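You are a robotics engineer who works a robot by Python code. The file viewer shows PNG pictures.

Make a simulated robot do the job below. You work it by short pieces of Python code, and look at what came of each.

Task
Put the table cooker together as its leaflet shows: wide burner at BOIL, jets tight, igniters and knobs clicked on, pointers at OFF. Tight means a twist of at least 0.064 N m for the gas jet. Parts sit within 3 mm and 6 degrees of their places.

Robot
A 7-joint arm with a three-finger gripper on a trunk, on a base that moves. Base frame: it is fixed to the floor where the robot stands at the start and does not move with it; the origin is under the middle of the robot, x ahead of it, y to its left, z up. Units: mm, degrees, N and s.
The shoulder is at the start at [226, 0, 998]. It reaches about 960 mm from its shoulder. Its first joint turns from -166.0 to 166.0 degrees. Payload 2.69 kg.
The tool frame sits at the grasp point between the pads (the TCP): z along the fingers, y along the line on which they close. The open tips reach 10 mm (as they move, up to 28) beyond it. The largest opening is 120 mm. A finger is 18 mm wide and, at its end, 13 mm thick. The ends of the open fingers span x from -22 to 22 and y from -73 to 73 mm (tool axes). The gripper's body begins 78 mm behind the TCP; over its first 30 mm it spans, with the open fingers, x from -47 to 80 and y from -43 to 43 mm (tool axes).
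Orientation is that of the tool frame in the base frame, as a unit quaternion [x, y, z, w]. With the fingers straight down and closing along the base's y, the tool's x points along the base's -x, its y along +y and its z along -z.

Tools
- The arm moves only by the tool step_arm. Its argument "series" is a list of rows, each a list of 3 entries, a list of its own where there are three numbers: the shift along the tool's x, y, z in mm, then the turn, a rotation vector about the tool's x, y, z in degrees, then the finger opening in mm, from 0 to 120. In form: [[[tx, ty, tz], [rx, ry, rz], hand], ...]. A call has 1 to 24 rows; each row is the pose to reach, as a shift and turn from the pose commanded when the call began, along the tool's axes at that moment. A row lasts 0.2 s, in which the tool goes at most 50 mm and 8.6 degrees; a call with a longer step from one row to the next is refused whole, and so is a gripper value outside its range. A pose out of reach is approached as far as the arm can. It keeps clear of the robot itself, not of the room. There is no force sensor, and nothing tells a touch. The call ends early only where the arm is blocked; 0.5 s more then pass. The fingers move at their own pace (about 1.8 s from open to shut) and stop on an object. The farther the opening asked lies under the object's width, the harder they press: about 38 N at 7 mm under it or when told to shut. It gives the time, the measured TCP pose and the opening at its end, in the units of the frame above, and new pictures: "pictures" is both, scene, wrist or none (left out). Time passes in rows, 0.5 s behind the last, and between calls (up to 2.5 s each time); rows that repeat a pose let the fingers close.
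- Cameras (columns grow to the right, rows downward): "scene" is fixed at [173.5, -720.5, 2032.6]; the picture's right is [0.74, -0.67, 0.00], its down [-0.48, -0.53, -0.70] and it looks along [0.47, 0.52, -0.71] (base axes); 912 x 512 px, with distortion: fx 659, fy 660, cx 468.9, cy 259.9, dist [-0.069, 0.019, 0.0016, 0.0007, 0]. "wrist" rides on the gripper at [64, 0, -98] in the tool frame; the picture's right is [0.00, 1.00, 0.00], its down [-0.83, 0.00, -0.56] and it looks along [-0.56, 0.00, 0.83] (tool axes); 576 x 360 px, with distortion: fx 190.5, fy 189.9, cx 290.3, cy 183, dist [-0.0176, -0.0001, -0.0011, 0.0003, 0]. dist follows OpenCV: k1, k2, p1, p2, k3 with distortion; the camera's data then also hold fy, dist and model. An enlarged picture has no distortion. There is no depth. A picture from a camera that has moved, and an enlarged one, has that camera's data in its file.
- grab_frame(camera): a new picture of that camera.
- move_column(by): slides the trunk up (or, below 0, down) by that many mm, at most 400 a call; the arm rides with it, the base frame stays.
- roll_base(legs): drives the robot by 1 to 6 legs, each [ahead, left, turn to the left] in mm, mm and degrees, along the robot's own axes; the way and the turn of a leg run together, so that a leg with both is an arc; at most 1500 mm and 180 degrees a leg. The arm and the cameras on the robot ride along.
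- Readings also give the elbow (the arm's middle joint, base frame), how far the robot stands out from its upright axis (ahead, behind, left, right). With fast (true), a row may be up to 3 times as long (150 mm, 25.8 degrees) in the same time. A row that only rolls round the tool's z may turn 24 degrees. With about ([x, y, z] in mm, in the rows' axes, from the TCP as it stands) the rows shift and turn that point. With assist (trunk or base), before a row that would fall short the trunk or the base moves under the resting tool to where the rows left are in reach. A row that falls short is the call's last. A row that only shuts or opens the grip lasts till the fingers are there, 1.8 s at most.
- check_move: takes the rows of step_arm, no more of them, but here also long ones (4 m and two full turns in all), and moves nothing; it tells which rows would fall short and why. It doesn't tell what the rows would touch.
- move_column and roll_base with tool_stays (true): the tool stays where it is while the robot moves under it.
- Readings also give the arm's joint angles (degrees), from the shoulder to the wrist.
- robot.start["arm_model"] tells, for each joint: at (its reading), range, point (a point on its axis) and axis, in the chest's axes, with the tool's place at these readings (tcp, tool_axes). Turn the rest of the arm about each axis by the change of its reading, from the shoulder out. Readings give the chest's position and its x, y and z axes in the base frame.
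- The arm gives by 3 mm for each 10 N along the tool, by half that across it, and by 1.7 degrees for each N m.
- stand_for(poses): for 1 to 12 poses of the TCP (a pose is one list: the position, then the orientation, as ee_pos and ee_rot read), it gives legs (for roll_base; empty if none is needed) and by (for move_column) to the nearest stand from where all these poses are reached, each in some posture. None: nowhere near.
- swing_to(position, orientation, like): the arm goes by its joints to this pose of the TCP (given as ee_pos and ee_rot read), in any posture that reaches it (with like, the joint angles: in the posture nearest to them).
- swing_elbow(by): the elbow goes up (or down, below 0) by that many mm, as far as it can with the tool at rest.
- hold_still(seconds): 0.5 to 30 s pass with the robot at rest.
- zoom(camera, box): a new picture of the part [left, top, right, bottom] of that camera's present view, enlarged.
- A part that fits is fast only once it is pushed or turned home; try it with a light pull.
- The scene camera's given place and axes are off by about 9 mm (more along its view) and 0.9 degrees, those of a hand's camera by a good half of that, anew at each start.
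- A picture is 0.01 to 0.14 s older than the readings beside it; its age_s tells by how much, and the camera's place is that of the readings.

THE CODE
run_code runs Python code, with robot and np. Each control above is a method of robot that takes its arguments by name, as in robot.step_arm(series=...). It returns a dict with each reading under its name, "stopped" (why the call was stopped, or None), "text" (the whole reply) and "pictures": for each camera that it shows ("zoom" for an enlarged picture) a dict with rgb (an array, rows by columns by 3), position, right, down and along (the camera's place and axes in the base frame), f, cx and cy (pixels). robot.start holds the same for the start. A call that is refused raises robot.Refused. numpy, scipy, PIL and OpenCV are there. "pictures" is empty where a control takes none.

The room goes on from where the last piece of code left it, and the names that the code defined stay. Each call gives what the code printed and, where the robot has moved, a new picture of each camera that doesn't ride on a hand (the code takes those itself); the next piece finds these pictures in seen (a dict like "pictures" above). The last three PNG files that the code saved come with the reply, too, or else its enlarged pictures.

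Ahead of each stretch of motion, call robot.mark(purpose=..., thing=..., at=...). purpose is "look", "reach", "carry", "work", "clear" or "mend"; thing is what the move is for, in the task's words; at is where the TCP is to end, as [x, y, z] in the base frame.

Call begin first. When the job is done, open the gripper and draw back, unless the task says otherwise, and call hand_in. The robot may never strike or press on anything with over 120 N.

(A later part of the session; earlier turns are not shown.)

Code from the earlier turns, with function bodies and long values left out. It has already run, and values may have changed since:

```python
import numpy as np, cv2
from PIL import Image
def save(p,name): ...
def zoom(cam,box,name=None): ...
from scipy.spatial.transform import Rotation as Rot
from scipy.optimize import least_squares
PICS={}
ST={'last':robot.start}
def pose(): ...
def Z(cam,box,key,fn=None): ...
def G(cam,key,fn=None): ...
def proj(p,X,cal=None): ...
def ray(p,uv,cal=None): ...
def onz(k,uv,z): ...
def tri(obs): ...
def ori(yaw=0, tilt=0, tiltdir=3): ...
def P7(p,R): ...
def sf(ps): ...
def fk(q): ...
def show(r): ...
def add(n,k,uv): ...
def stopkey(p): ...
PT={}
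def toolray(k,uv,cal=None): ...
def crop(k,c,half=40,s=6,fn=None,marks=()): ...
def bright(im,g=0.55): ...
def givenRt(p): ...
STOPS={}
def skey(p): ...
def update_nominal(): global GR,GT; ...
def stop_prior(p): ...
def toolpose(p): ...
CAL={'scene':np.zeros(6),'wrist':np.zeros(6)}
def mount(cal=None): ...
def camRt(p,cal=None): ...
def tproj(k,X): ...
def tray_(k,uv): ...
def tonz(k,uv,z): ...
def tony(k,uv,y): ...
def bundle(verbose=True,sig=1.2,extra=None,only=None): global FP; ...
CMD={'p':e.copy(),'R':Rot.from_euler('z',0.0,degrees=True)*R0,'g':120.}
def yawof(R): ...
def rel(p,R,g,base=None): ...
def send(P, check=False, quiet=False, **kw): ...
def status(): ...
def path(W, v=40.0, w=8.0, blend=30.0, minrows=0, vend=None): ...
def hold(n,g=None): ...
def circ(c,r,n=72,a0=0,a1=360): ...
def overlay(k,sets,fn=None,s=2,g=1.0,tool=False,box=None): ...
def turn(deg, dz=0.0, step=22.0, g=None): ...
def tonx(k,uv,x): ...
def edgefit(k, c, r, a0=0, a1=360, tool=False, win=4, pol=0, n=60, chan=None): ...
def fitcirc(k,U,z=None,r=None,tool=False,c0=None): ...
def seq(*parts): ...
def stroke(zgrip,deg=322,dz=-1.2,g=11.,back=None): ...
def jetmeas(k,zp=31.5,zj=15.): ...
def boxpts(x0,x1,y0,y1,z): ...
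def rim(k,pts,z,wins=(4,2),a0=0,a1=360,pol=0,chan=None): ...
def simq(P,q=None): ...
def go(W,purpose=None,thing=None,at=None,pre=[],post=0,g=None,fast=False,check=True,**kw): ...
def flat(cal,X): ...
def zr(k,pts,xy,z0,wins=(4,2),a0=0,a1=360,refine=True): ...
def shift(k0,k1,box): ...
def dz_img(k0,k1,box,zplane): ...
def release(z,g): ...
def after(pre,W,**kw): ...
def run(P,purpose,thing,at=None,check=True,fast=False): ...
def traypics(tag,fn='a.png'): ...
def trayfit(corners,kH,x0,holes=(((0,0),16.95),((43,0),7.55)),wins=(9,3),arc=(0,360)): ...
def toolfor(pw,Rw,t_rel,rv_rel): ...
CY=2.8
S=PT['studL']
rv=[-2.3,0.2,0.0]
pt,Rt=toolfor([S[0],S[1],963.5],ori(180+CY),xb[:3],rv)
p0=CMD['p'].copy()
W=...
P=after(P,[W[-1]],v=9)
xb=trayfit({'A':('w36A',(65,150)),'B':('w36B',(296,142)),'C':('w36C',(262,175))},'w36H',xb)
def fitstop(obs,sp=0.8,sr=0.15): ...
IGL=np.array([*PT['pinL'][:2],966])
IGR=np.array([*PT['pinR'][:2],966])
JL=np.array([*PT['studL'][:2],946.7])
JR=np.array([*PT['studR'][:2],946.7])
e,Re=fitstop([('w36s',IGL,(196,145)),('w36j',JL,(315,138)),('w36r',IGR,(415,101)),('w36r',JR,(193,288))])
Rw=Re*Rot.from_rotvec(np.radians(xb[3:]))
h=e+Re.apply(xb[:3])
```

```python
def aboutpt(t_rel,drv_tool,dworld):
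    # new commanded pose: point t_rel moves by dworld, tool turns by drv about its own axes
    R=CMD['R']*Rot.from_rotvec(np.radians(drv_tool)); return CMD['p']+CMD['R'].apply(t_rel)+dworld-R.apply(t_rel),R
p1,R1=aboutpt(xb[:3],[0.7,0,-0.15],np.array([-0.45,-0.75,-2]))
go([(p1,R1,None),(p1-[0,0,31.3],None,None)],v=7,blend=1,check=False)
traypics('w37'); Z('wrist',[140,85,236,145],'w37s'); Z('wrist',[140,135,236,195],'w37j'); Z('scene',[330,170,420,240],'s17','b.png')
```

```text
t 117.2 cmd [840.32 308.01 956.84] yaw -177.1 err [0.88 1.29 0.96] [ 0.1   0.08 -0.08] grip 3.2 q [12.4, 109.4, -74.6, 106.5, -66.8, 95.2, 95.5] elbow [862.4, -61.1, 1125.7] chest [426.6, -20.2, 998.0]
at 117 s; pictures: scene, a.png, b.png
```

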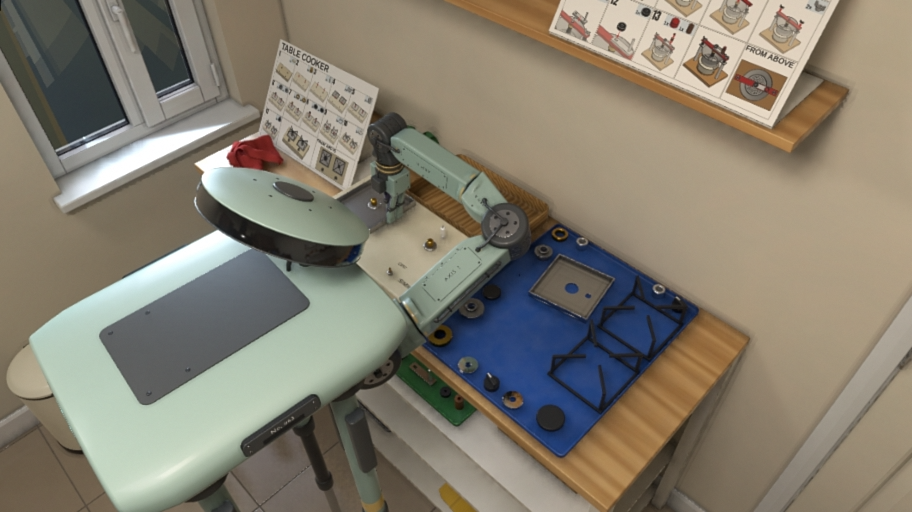

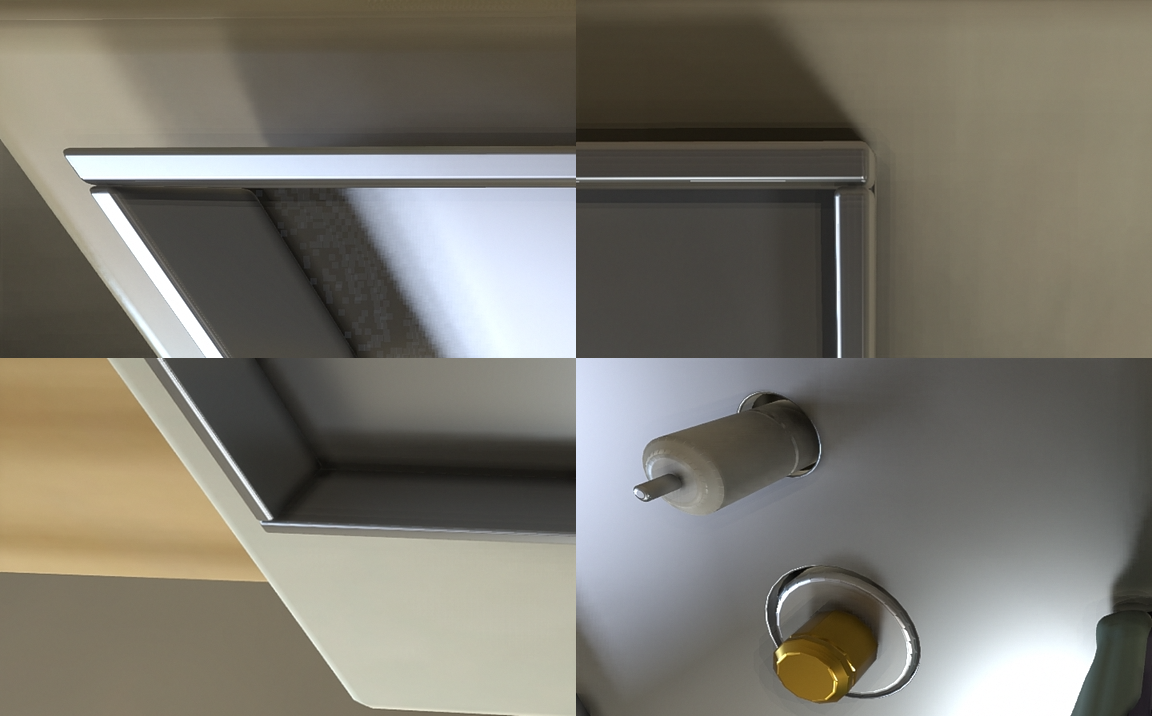

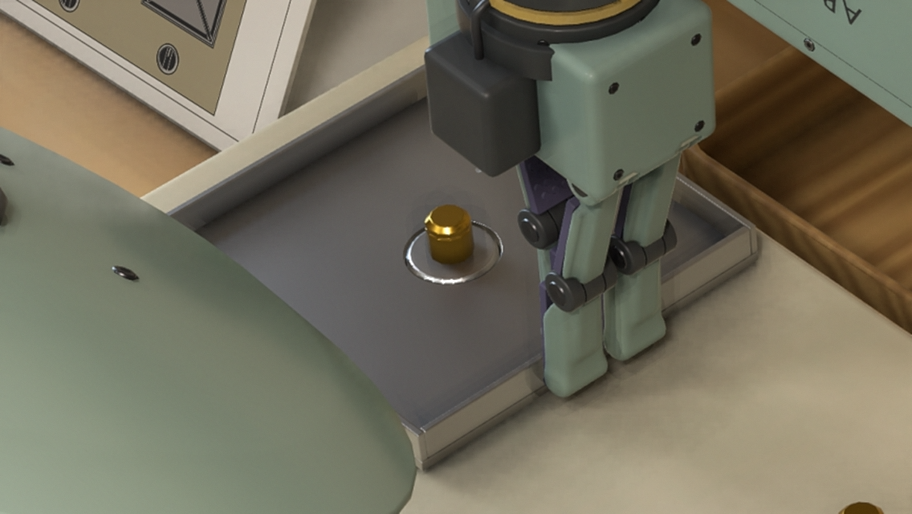

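```python
M=np.array([970.3,-130.8,0]); p0=CMD['p'].copy()
P=after(hold(1,14.),[((p0[0],p0[1]-2,1015),None,None),((M[0]-25,M[1]+80,1010),ori(112),None),((M[0],M[1],965),ori(104.1),None),((M[0],M[1],925),None,None)],v=44,w=8.3,blend=18)
print(len(P),simq(P)[-1]); run(P,'reach','drip tray',[M[0],M[1],895])
G('wrist','w38','b.png'); Z('scene',[330,170,420,240],'s18','c.png')
Z('wrist',[135,85,279,175],'w38H'); Z('wrist',[242,35,338,95],'w38B'); Z('wrist',[30,30,126,90],'w38A'); Z('wrist',[120,190,216,250],'w38C');Z('wrist',[140,125,284,215],'w38H')
Image.fromarray(np.vstack([np.hstack([PICS['w38'+k]['rgb'] for k in ks]) for ks in ('AB','CH')])).save('a.png')
```

```text
16 [  69.34  102.76  -74.96  106.93  -73.18  100.23  116.63  681.27 -335.18 1086.43]
t 121.2 cmd [ 970.3 -130.8  925. ] yaw 104.1 err [-0.8 -0.9 -0.6] [-0.07 -0.09  0.03] grip 14.0 q [70.3, 105.3, -76.9, 107.3, -71.4, 97.3, 116.0] elbow [675.1, -334.4, 1100.1] chest [426.9, -19.7, 998.8]
at 121 s; pictures: scene, b.png, c.png, a.png
```

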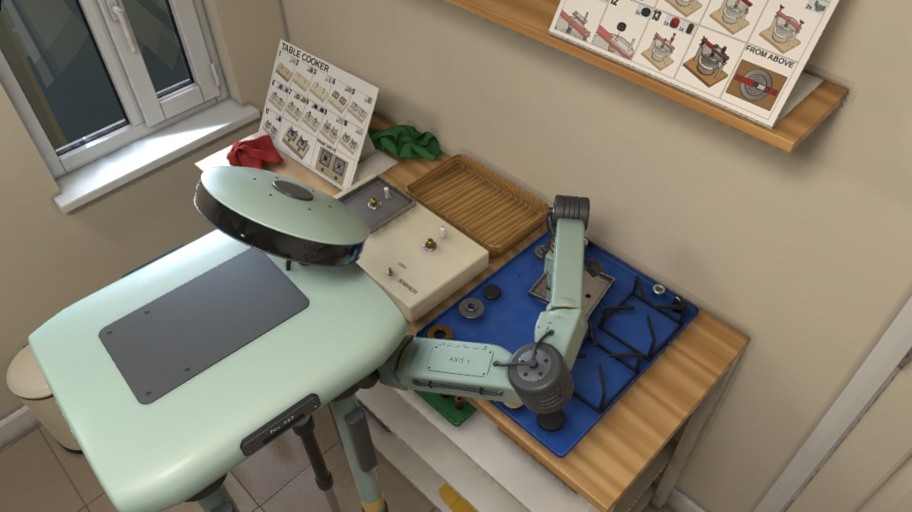

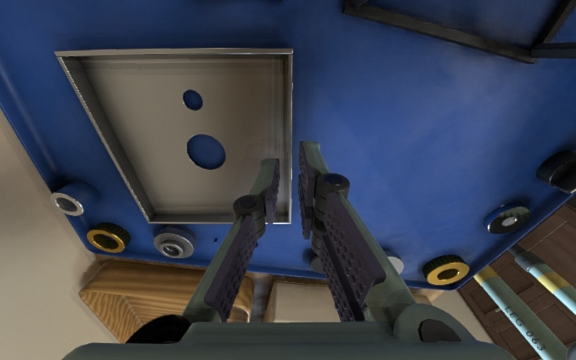

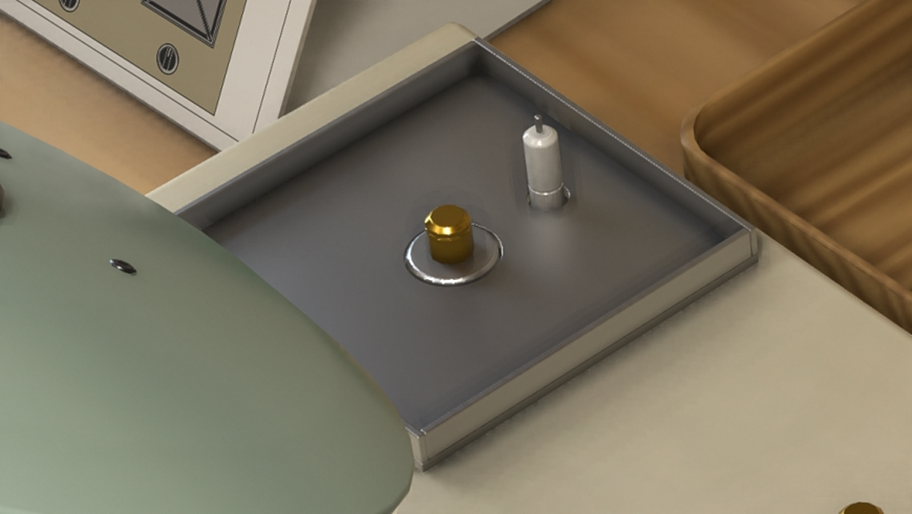

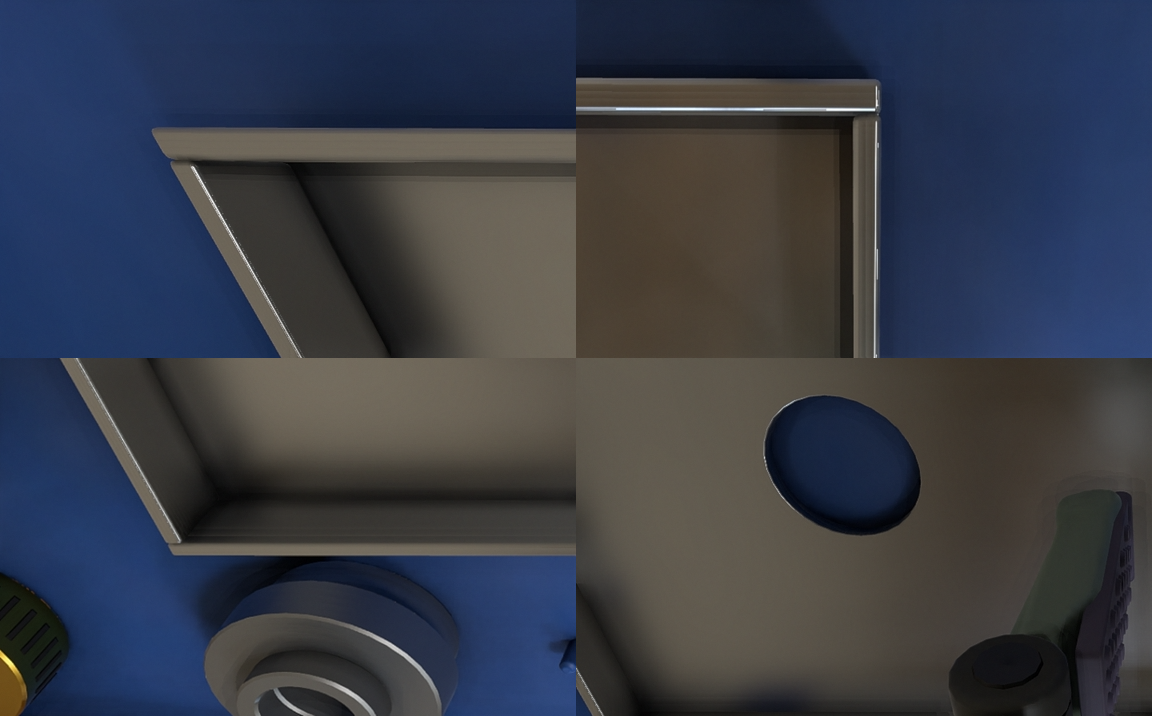

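```python
Z('wrist',[135,85,279,175],'w38H')
xa=trayfit({'A':('w38A',(152,128)),'B':('w38B',(304,79)),'C':('w38C',(173,197))},'w38H',[-1,-73,57,0,0,0])
zw=xa[2]-11.8; wy=(tonz('w38B',(277,200),zw)[1]+tonz('w38B',(304,200),zw)[1])/2; print(wy)
p=CMD['p']+CMD['R'].apply([xa[0],wy,0]); zg=925-(xa[2]-27.2)
go([((p[0],p[1],912),None,10),((p[0],p[1],zg),None,10)],v=12,blend=4,post=2,g=0,check=False)
print(ST['last']['grip_width'])
go([((p[0],p[1],945),None,None)],'carry','drip tray',[851,98,957],v=20,check=False)
traypics('w39')
```

```text
tray pose [ -0.11 -72.65  57.22  -0.28  -0.26   0.14] corner res [ 0.   0.2 -0.9  0.6  0.1 -0.2] edge 0.9026249138557266
0.8771070193483567
t 123.2 cmd [ 969.42 -130.91  894.98] yaw 104.1 err [ 0.68 -0.19  0.62] [-0.07 -0.09  0.03] grip 3.3 q [70.5, 103.4, -79.7, 109.2, -74.0, 95.0, 116.5] elbow [674.8, -336.4, 1088.8] chest [426.9, -19.7, 998.8]
3.3
t 124.4 cmd [ 969.42 -130.91  945.  ] yaw 104.1 err [-0.42  0.81  0.4 ] [ 0.07  0.09 -0.04] grip 3.3 q [70.0, 107.2, -75.5, 105.5, -69.2, 98.9, 115.2] elbow [677.0, -330.2, 1112.3] chest [427.0, -19.7, 998.8]
at 124 s; pictures: scene, a.png
```

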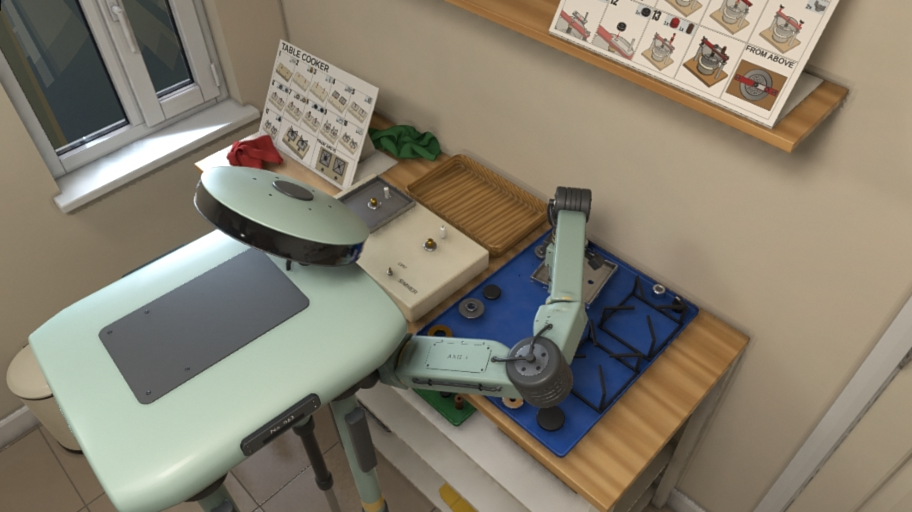

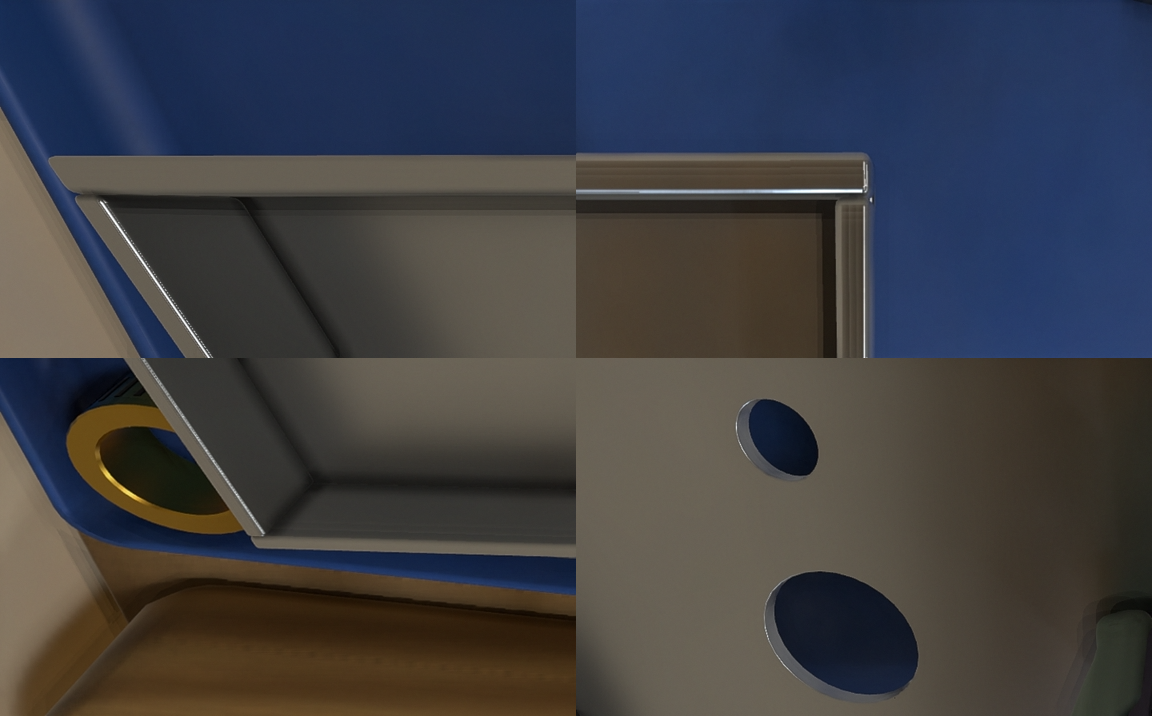

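```python
xb=trayfit({'A':('w39A',(48,157)),'B':('w39B',(297,153)),'C':('w39C',(256,188))},'w39H',[0,-73,30,-2,0,0])
S=PT['studR']; rv=[xb[3]-0.4,xb[4]-0.1,xb[5]]
pt,Rt=toolfor([S[0]-0.3,S[1]-0.4,964],ori(180+CY),xb[:3]+[0,0,0.6],rv); print(pt,Rt.apply([0,0,1]))
p0=CMD['p'].copy()
W=[((p0[0],p0[1],1025),None,None),((915,-20,1035),ori(140),None),((pt[0]+3,pt[1]-6,1030),Rt,None),(pt+[0,0,22],None,None)]
P=after(path(W,v=40,w=7,blend=12),[(pt,None,None)],v=9); print(len(P),simq(P)[-1])
run(P,'carry','drip tray',[pt[0],pt[1],957])
traypics('w40'); Z('wrist',[140,85,236,145],'w40s'); Z('wrist',[150,135,246,195],'w40j')
Image.fromarray(np.hstack([PICS[k]['rgb'] for k in ('w40s','w40j')])).save('b.png')
print(proj(PICS['w40s'],IGR),proj(PICS['w40j'],JR))
```

```text
tray pose [ -0.34 -73.24  30.13  -2.45  -0.12   0.  ] corner res [ 0.  -0.3 -4.4  1.   1.9  0.4] edge 0.9088463749241221
[851.08  98.25 991.05] [ 0.    0.05 -1.  ]
19 [  47.32  105.99  -59.91  122.21  -59.25  102.28   80.54  780.46 -250.35 1114.95]
t 128.6 cmd [851.08  98.25 991.05] yaw -177.2 err [0.32 0.25 0.45] [-0.1  -0.2  -0.06] grip 3.3 q [47.2, 106.3, -59.8, 121.9, -59.2, 102.4, 80.5] elbow [777.4, -250.4, 1114.5] chest [427.8, -20.3, 997.1]
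[199.61 146.88] [318.86 140.1 ]
at 129 s; pictures: scene, a.png, b.png
```

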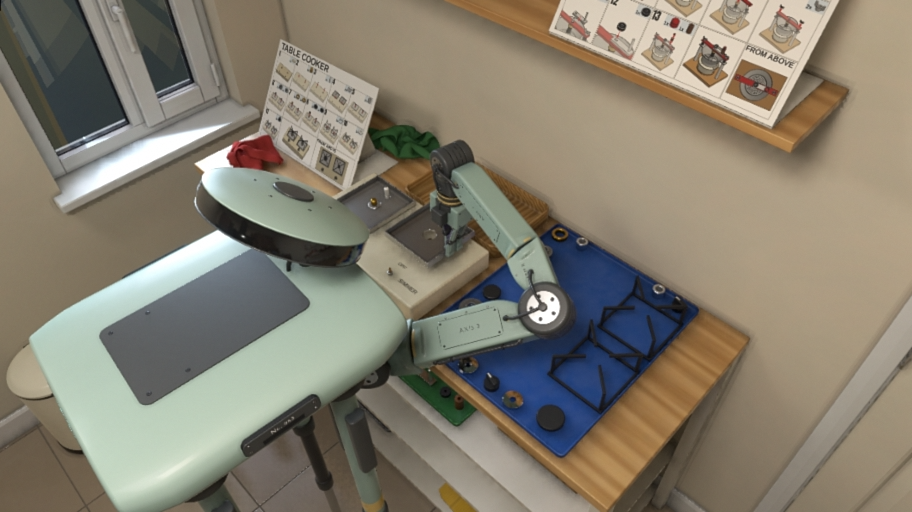

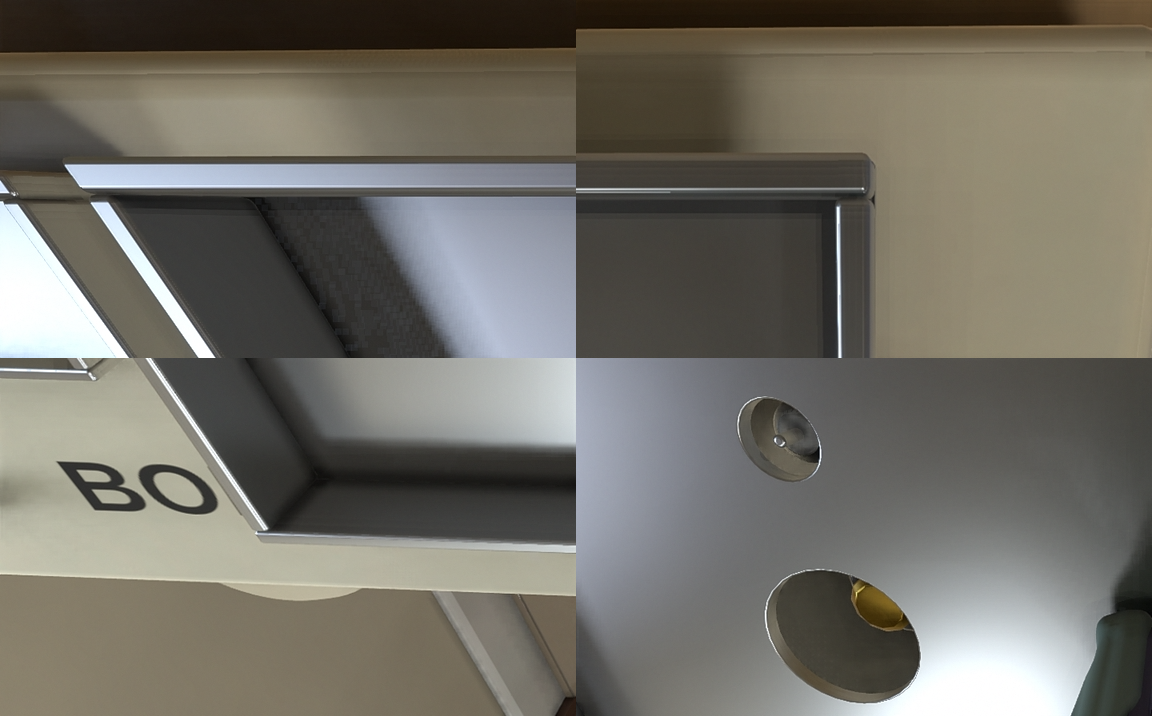

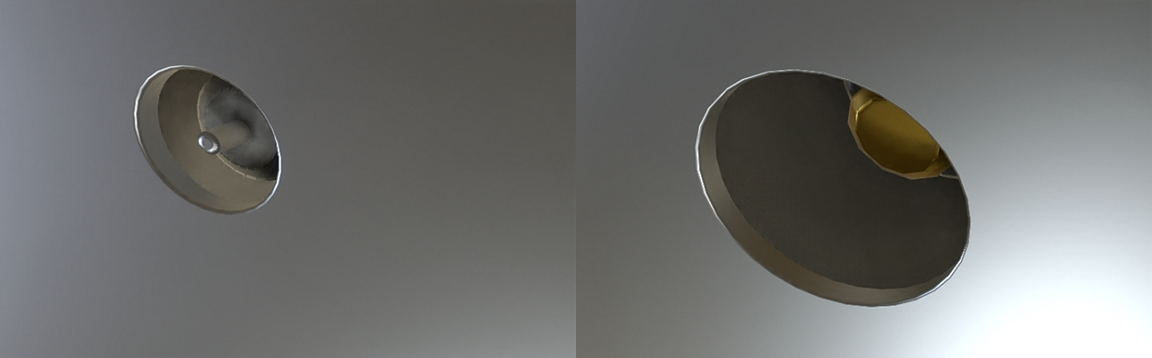

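```python
xb=trayfit({'A':('w40A',(63,158)),'B':('w40B',(296,153)),'C':('w40C',(257,185))},'w40H',xb)
e,Re=fitstop([('w40s',IGR,(208,143)),('w40j',JR,(323,136))])
Rw=Re*Rot.from_rotvec(np.radians(xb[3:])); h=e+Re.apply(xb[:3]); d1=h-JR; d2=h+Rw.apply([43,0,0])-IGR; print('big hole',h,d1,'small',d2,'normal',Rw.apply([0,0,1]),yawof(Rw))
d=(0.6*d1+0.4*d2); assert np.linalg.norm(d[:2])<2
p1,R1=aboutpt(xb[:3],[0.1,0,0],np.array([-d[0],-d[1],-2]))
go([(p1,R1,None),(p1-[0,0,h[2]-2-928.7],None,None)],v=7,blend=1,check=False)
traypics('w41'); Z('scene',[380,200,480,275],'s19','b.png')
```

```text
tray pose [ -0.37 -73.14  30.47  -2.83  -0.28  -0.02] corner res [-0.1 -0.3 -3.6  0.5  4.1  0.4] edge 0.6371212676198701
stop corr [-0.16  0.38  0.79  0.02 -0.02  0.07] res [-0.6 -0.   0.7  0.2] tool-cmd [0.34 1.28 0.55] [-0.13 -0.18  0.02]
big hole [847.56 173.93 964.63] [ 0.07  0.7  17.93] small [-0.19  0.73 -1.29] normal [ 0. -0. -1.] -177.1527619778905
t 130.1 cmd [851.12  97.49 954.99] yaw -177.2 err [ 0.18 -0.49  0.81] [ 0.25  0.04 -0.17] grip 3.3 q [48.3, 103.5, -63.4, 125.6, -62.6, 99.4, 80.9] elbow [781.4, -257.9, 1095.8] chest [427.8, -20.3, 997.2]
at 130 s; pictures: scene, a.png, b.png
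```

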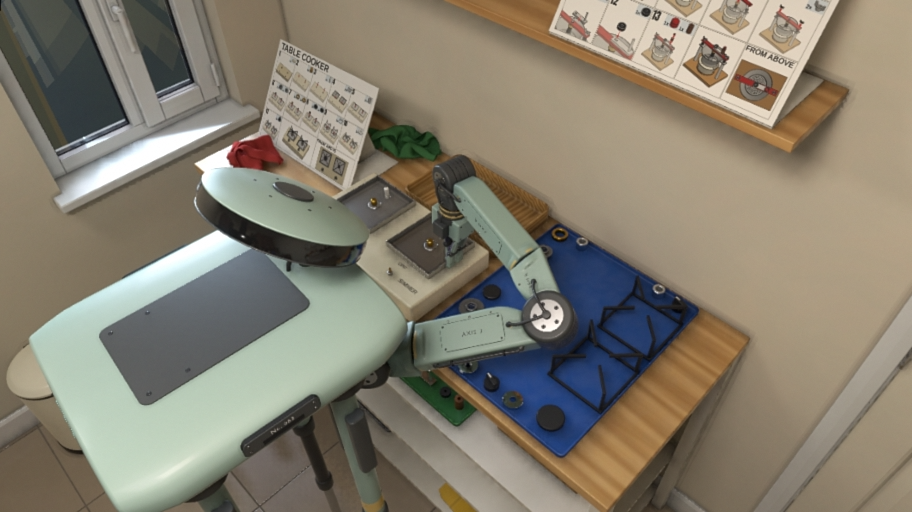

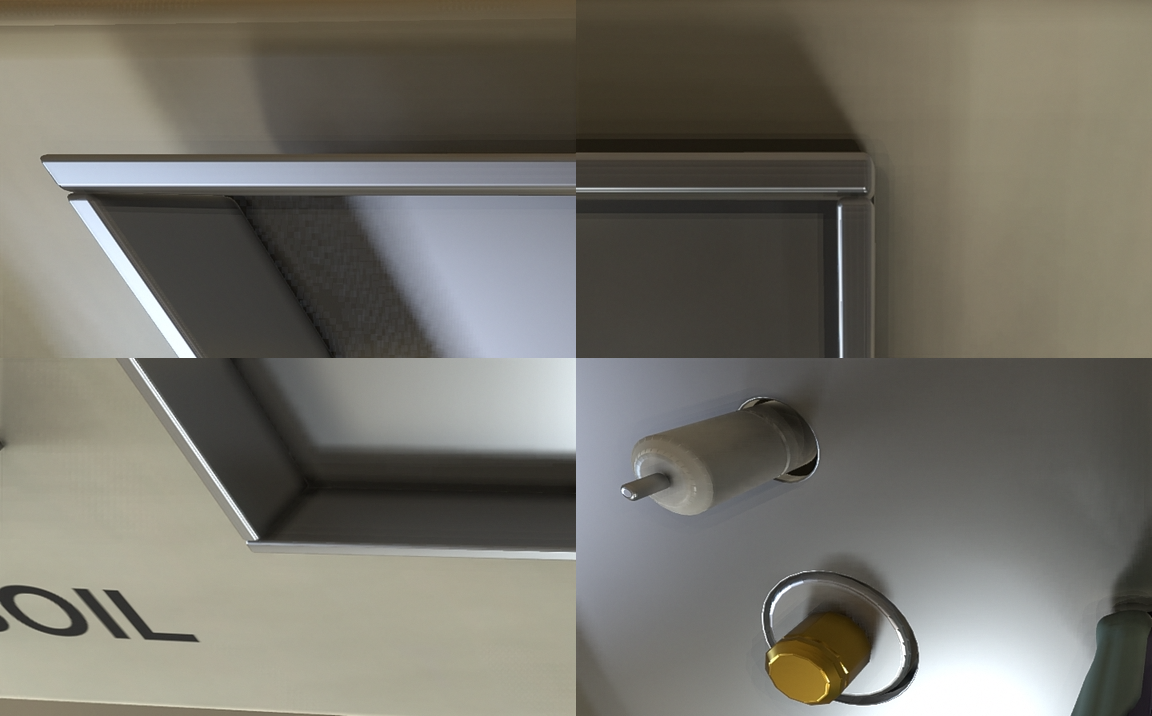

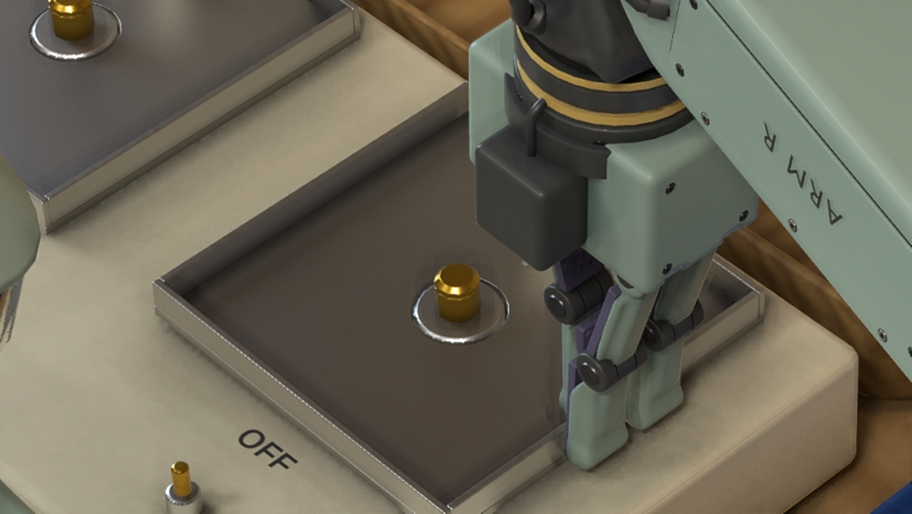

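```python
Z('scene',[590,262,700,372],'s20','a.png'); Z('scene',[540,315,650,420],'s21','b.png')
Image.fromarray(cv2.resize(bright(PICS['w13']['rgb'][0:200,0:260],.7),None,fx=4,fy=4,interpolation=cv2.INTER_CUBIC)).save('c.png')
```

```text
at 130 s; pictures: a.png, b.png, c.png
```

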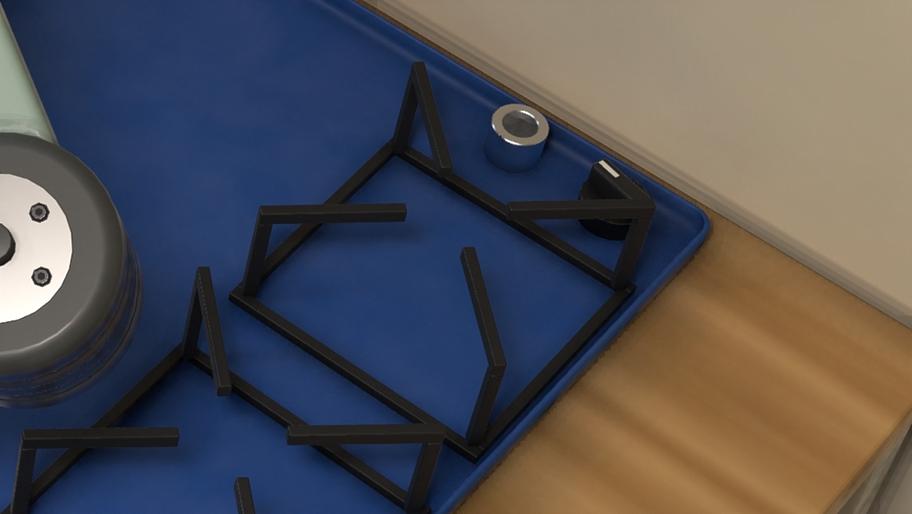

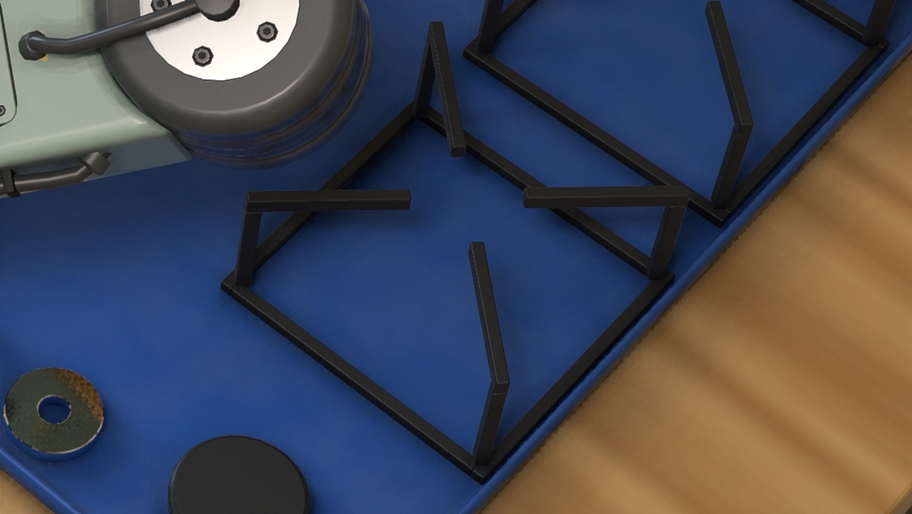

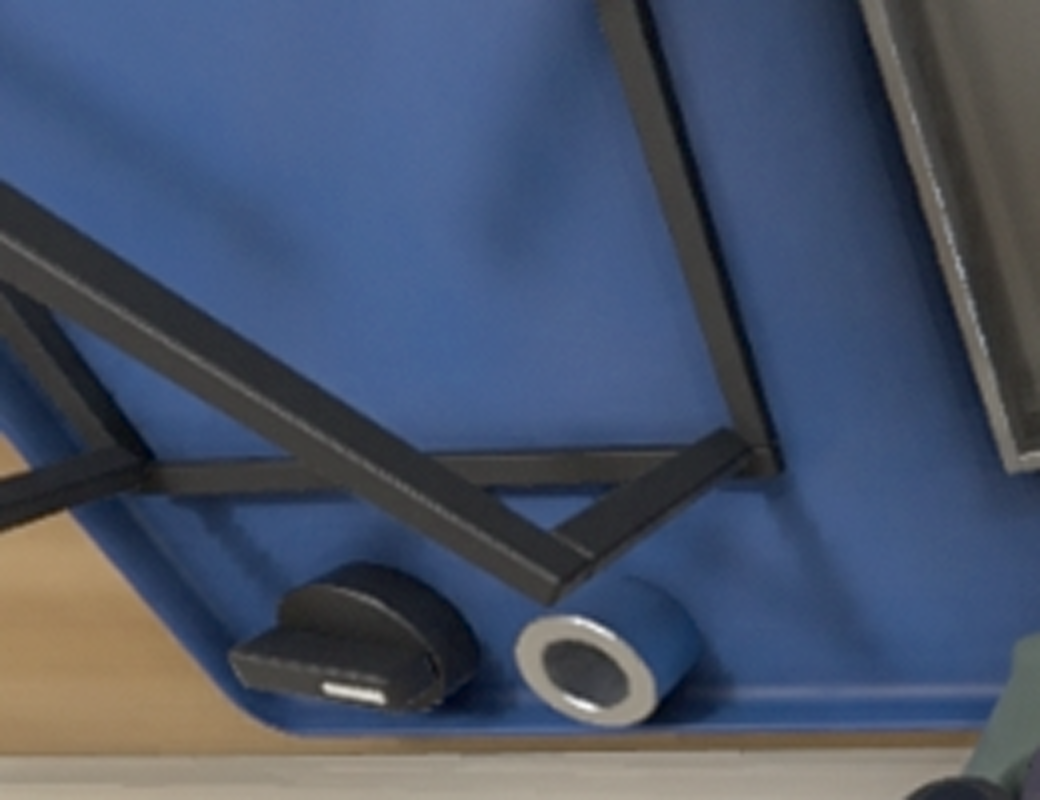

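```python
ZM=862.6
SG={'RL':(1,1),'RR':(1,-1),'FR':(-1,-1),'FL':(-1,1)}
GO={2:[('s20','c','FL',(229,294)),('s20','c','FR',(477,453)),('s20','c','RR',(635,288)),('s20','i','RL',(446,164)),('s20','i','RR',(510,205)),('s20','i','FR',(468,248)),('s20','i','FL',(405,209)),
 ('s20','o','RL',(418,62)),('s20','o','RR',(655,204)),('s20','o','FR',(498,365)),('s20','o','FL',(259,211)),('w13','o','RL',(139,147.3)),('w13','c','RL',(194.6,116.6))],
 1:[('s21','c','FL',(221,283)),('s21','c','FR',(484,472)),('s21','c','RR',(675,276)),('s21','i','RL',(459,147)),('s21','i','RR',(525,192)),('s21','i','FR',(476,243)),('s21','i','FL',(409,195)),
 ('s21','o','RL',(436,22)),('s21','o','RR',(688,190)),('s21','o','FR',(501,384)),('s21','o','FL',(246,196))]}
def gpt(sh,ty,n):
    a,zb,ri,ro,H=sh; s=np.array(SG[n],float)
    return np.array([*(s*a),zb]) if ty=='c' else np.array([*(s/np.sqrt(2)*(ri if ty=='i' else ro)),H])
def f(x):
    out=[[(x[1]-6)/1.]]
    for g,o in ((1,5),(2,8)):
        for k,ty,n,uv in GO[g]:
            X=Rot.from_euler('z',x[o+2],degrees=True).apply(gpt(x[:5],ty,n))+[x[o],x[o+1],ZM]
            out.append((proj(PICS[k],X)-uv)*(3 if k[0]=='w' else 1))
    return np.concatenate(out)
s=least_squares(f,[70,6,28,93,60,930,-290,3,1090,-280,3],loss='soft_l1'); GS=s.x[:5]; GP={1:s.x[5:8],2:s.x[8:11]}; print(GS,GP,np.abs(s.fun).max(),np.abs(s.fun).mean())
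for n in SG: print(n,Rot.from_euler('z',GP[2][2],degrees=True).apply(gpt(GS,'o',n))+[*GP[2][:2],ZM])
```

```text
[69.6   6.05 24.63 92.81 68.36] {1: array([ 895.01, -302.84,    3.6 ]), 2: array([1071.81, -290.05,    4.24])} 6.331417906120976 1.0839326333182842
RL [1132.4  -219.75  930.96]
RR [1142.11 -350.64  930.96]
FR [1011.22 -360.36  930.96]
FL [1001.51 -229.46  930.96]
at 130 s; pictures: none, as the robot has not moved
```

```python
T1=PT['tube1'].copy(); Rg=ori(-86.8,5); zt=Rg.apply([0,0,1]); hv=T1-zt*46; p0=CMD['p'].copy()
P=after(hold(1,14.),[((p0[0],p0[1]-2,1005),None,35),((hv[0]-50,hv[1]+10,1000),ori(-95,5),None),(hv-zt*30,Rg,None),(hv,None,None)],v=44,w=8.3,blend=16)
print(len(P),simq(P)[-1]); run(P,'reach','burner tube',T1-zt*14)
G('wrist','w42','b.png'); Z('wrist',[242,125,338,185],'w42a','a.png'); Z('scene',[340,170,480,275],'s22','c.png'); print(proj(PICS['w42a'],T1))
```

```text
16 [  35.47   97.18  -73.15   68.68  -91.96  103.97  -59.63  837.03 -199.9  1052.32]
t 133.9 cmd [1159.72  -35.3   931.06] yaw -86.8 err [-0.32 -0.8  -0.76] [ 0.04 -0.03  0.05] grip 35.0 q [36.5, 101.1, -79.2, 68.6, -85.9, 99.7, -60.0] elbow [833.0, -203.9, 1072.5] chest [427.9, -19.4, 997.9]
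[287.31 197.56]
at 134 s; pictures: scene, b.png, a.png, c.png
```

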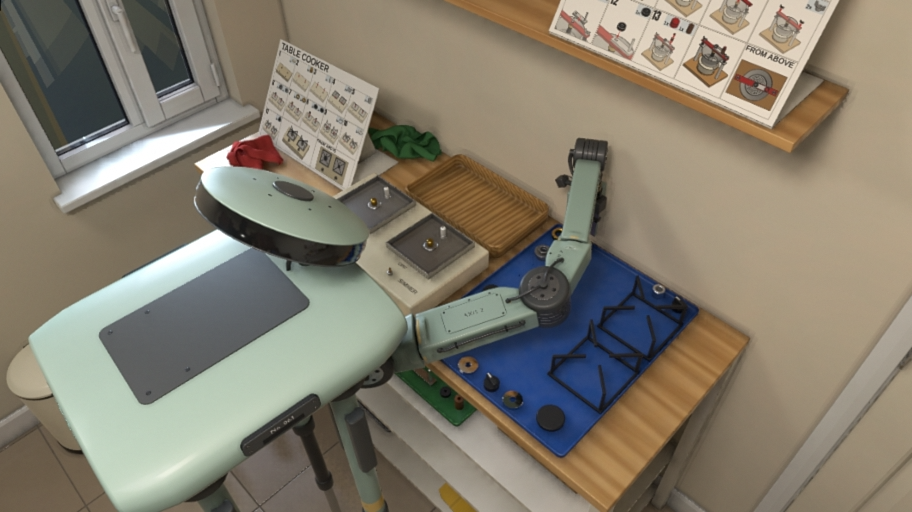

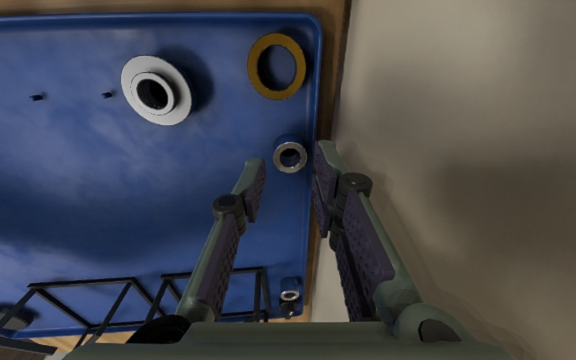

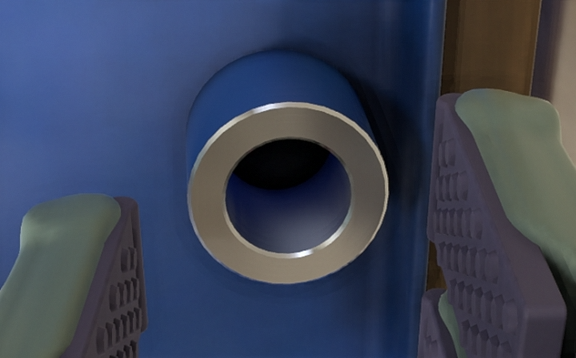

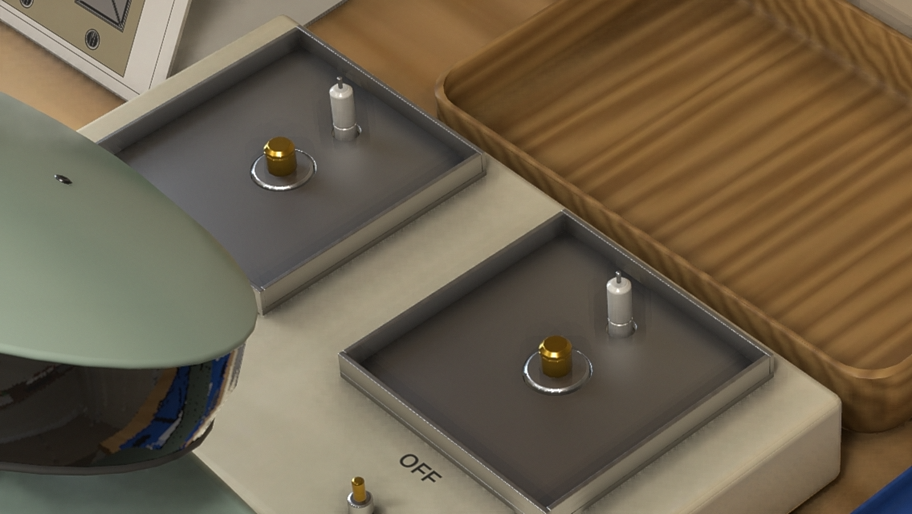

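```python
Z('wrist',[105,45,225,135],'w42b'); Z('wrist',[220,25,340,105],'w42c'); Z('wrist',[245,265,341,325],'w42d','b.png')
c,r,uv=rim('w42a',[(188,195),(288,102),(389,195),(288,284)],T1[2]); add('tube1','w42a',tuple(uv))
for n,k,r0 in (('baseS','w42b',9.),('crownS','w42c',13.75)):
    c=PT[n]
    for w in (8,3): c,r,e=fitcirc(k,edgefit(k,c,r0,win=w,n=90),z=PT[n][2],c0=c)
    print(n,c,r,e); add(n,k,tuple(proj(PICS[k],c)))
bundle(only=['tube1','tube2','baseS','crownS','studR','studL'],extra=flat)
e,Re=toolpose(PICS['w42a']); st=Re.inv().apply(PT['tube1']-e); print('tool-cmd',e-CMD['p'],'tube in tool',st)
print('rim',tonz('w42a',(440,100),st[2]+15), onz('w42a',(440,100),869.5), onz('w42a',(540,30),858.5))
```

```text
w42a [1163.84  -35.02  885.23] r 13.90 res 0.04 [288.18 197.12]
baseS [1071.93    9.54  886.42] 9.384999581052753 0.02694669923300097
crownS [1151.98   27.31  875.89] 13.726979819577108 0.03579102894809605
scene [-7.15  2.96 -0.55 -0.3  -0.11  0.09] [2.31 2.51 1.72 0.09 0.08 0.06]
wrist [ 5.14 -0.07  2.62  0.3   0.23  0.13] [0.27 0.26 1.45 0.07 0.07 0.06] finger [ 9.18 60.35 -0.13] [1.42 0.26 0.17]
[[-0.08  0.54 -0.33  0.02 -0.    0.01]
 [ 0.57 -0.1  -0.43 -0.01 -0.03  0.01]
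 [-0.3   0.36  0.07  0.   -0.02  0.04]
 [-0.19 -0.48 -0.01 -0.01  0.   -0.  ]
 [ 0.05 -0.32 -0.06 -0.01  0.   -0.02]
 [ 0.34  0.21 -0.1   0.01 -0.01  0.  ]]
fres [[0.3, 0.5], [-0.1, -0.7], [0.1, 0.7], [0.6, -0.6], [0.1, 1.5], [0.0, -0.9], [0.8, 0.6], [-0.0, -0.6], [1.7, 0.9], [-0.9, 0.1]]
crownS [1151.87   27.56  876.04] [0.38 0.32 1.58] [0.7, 0.3, 0.9, 0.2, 0.2, 0.4]
tube1 [1163.81  -35.05  885.13] [0.38 0.32 1.56] [0.5, 1.7, 0.8, 0.7, 0.2]
baseS [1071.56    9.66  886.36] [0.3  0.27 1.55] [0.7, 0.9, 1.7, 1.4, 0.7, 0.4, 0.2]
studR [847.48 173.24 941.27] [0.3  0.39 1.62] [1.5, 0.6, 0.6, 0.5]
tube2 [1176.54 -260.23  885.19] [0.58 0.57 1.57] [1.0, 0.8, 0.5]
studL [837.28 383.42 941.33] [0.36 0.53 1.61] [0.7, 1.0, 0.2]
tool-cmd [-0.51 -0.01  0.2 ] tube in tool [-0.05  0.58 46.35]
rim [ 8.24 22.75 61.35] [1187.35  -26.39  869.5 ] [1204.37  -18.92  858.5 ]
at 134 s; pictures: b.png
```

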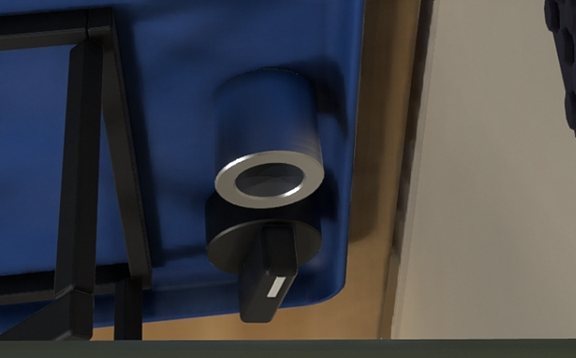

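```python
p=CMD['p']+CMD['R'].apply([0,0,31.1])
go([(p,None,34)],v=13,post=2,g=23,check=False)
Z('wrist',[242,135,338,200],'w43a','a.png')
print(ST['last']['grip_width'])
```

```text
t 135.7 cmd [1162.42  -35.16  900.08] yaw -86.8 err [ 0.58 -1.04  1.92] [ 0.12 -0.11  0.05] grip 26.1 q [36.8, 98.9, -80.7, 69.7, -87.3, 97.3, -59.7] elbow [831.6, -207.3, 1061.1] chest [427.6, -19.4, 997.9]
26.1
at 136 s; pictures: scene, a.png
```

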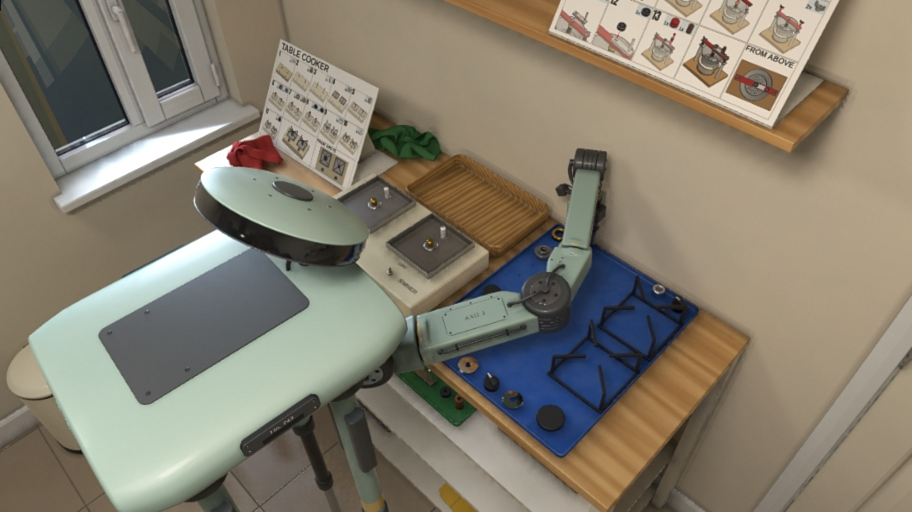

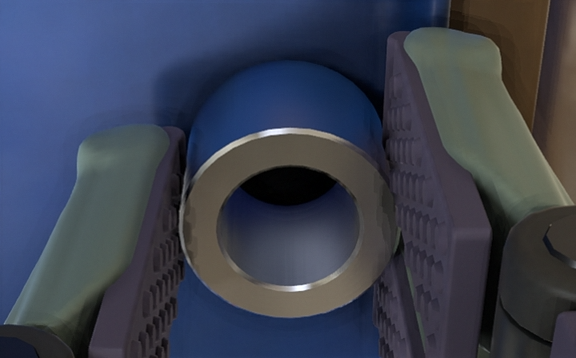

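```python
def ringpose(k,c0,r,win=(6,2),a0=0,a1=360,pol=0):
    c=np.array(c0,float)
    for w in win:
        U=edgefit(k,c,r,a0,a1,tool=True,win=w,n=120,pol=pol); c,_,e=fitcirc(k,U,r=r,tool=True,c0=c)
    return c,e
print(ringpose('w43a',[0,0.5,16],13.9))
S=PT['studL']; p0=CMD['p'].copy(); zt=CMD['R'].apply([0,0,1])
go([(p0-zt*70,None,None),((1090,60,1025),ori(-87.2),None),((S[0]+5,S[1]-15,1025),None,None),((S[0]-0.4,S[1]-0.6,999),None,None)],'carry','burner tube',[S[0],S[1],968],v=46,blend=12)
G('wrist','w44','b.png'); Z('wrist',[232,120,348,200],'w44a','a.png'); print(ringpose('w44a',[0,0.5,16],13.9))
```

```text
(array([-0.09,  0.43, 17.11]), np.float64(0.05285224810516542))
t 139.4 cmd [836.88 382.82 999.  ] yaw -87.2 err [ 0.32  0.08 -1.5 ] [ 0.08  0.08 -0.05] grip 26.1 q [-2.8, 114.7, -78.7, 89.4, -64.9, 100.4, 4.2] elbow [850.5, 31.2, 1153.7] chest [427.5, -19.8, 997.1]
(array([-0.88,  0.53, 17.99]), np.float64(0.07298403292563727))
at 139 s; pictures: scene, b.png, a.png
```

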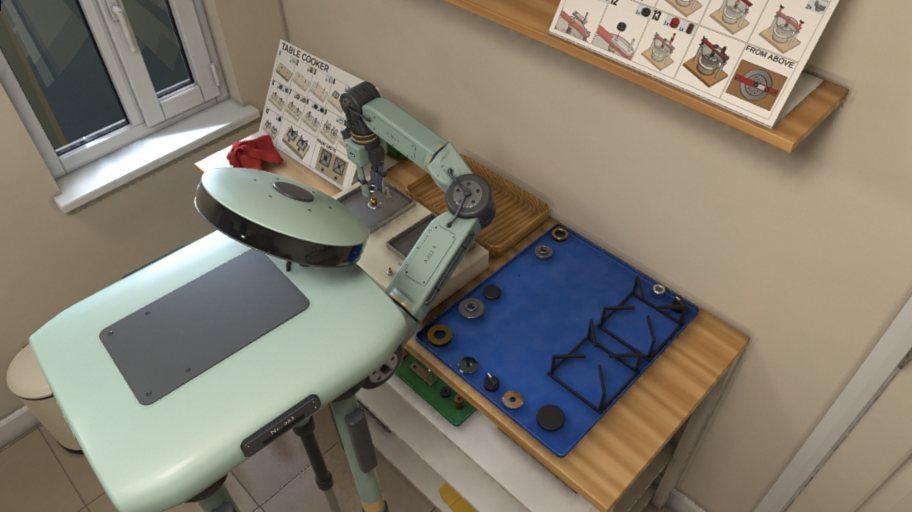

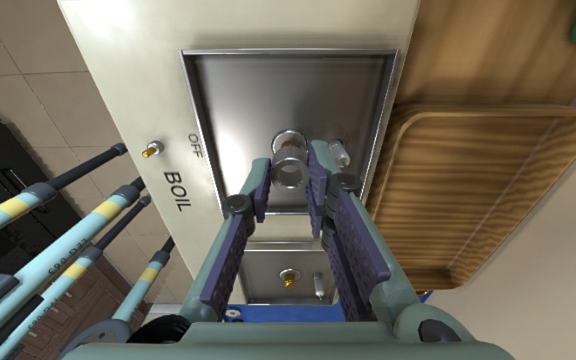

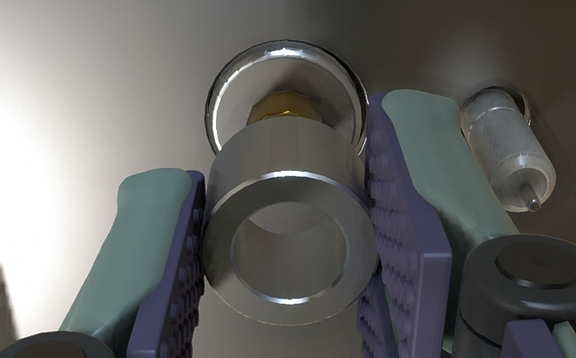

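```python
Z('wrist',[100,120,196,180],'w44b'); Z('wrist',[250,250,346,310],'w44c')
print(proj(PICS['w44a'],IGL),proj(PICS['w44b'],PT['shaftL']),proj(PICS['w44c'],JR),proj(PICS['w44c'],IGR))
Image.fromarray(np.hstack([PICS['w44b']['rgb'],PICS['w44c']['rgb']])).save('b.png')
print('foot',[tonz('w44a',(289,116),z) for z in (38,39,40)],[tonz('w43a',(289,60),z) for z in (38,39,40)])
a=overlay('w44a',[circ([-0.1,0.45,17.1],13.9),circ([-0.1,0.45,39.1],13.9),circ([-0.1,0.45,17.1],8.9)],tool=True,s=3,box=(180,20,400,340))
b=overlay('w44a',[circ([*JL[:2],930.7],14.6),circ([*JL[:2],928.7],17),circ([*JL[:2],930.7],8)],s=3,box=(180,20,400,340))
Image.fromarray(np.hstack([a,b])).save('a.png')
```

```text
[539.78 210.17] [273.61 214.94] [241.46 218.56] [425.85 301.03]
foot [array([14.09,  0.69, 38.  ]), array([13.68,  0.69, 39.  ]), array([13.27,  0.7 , 40.  ])] [array([14.07,  0.69, 38.  ]), array([13.66,  0.69, 39.  ]), array([13.24,  0.7 , 40.  ])]
at 139 s; pictures: b.png, a.png
```

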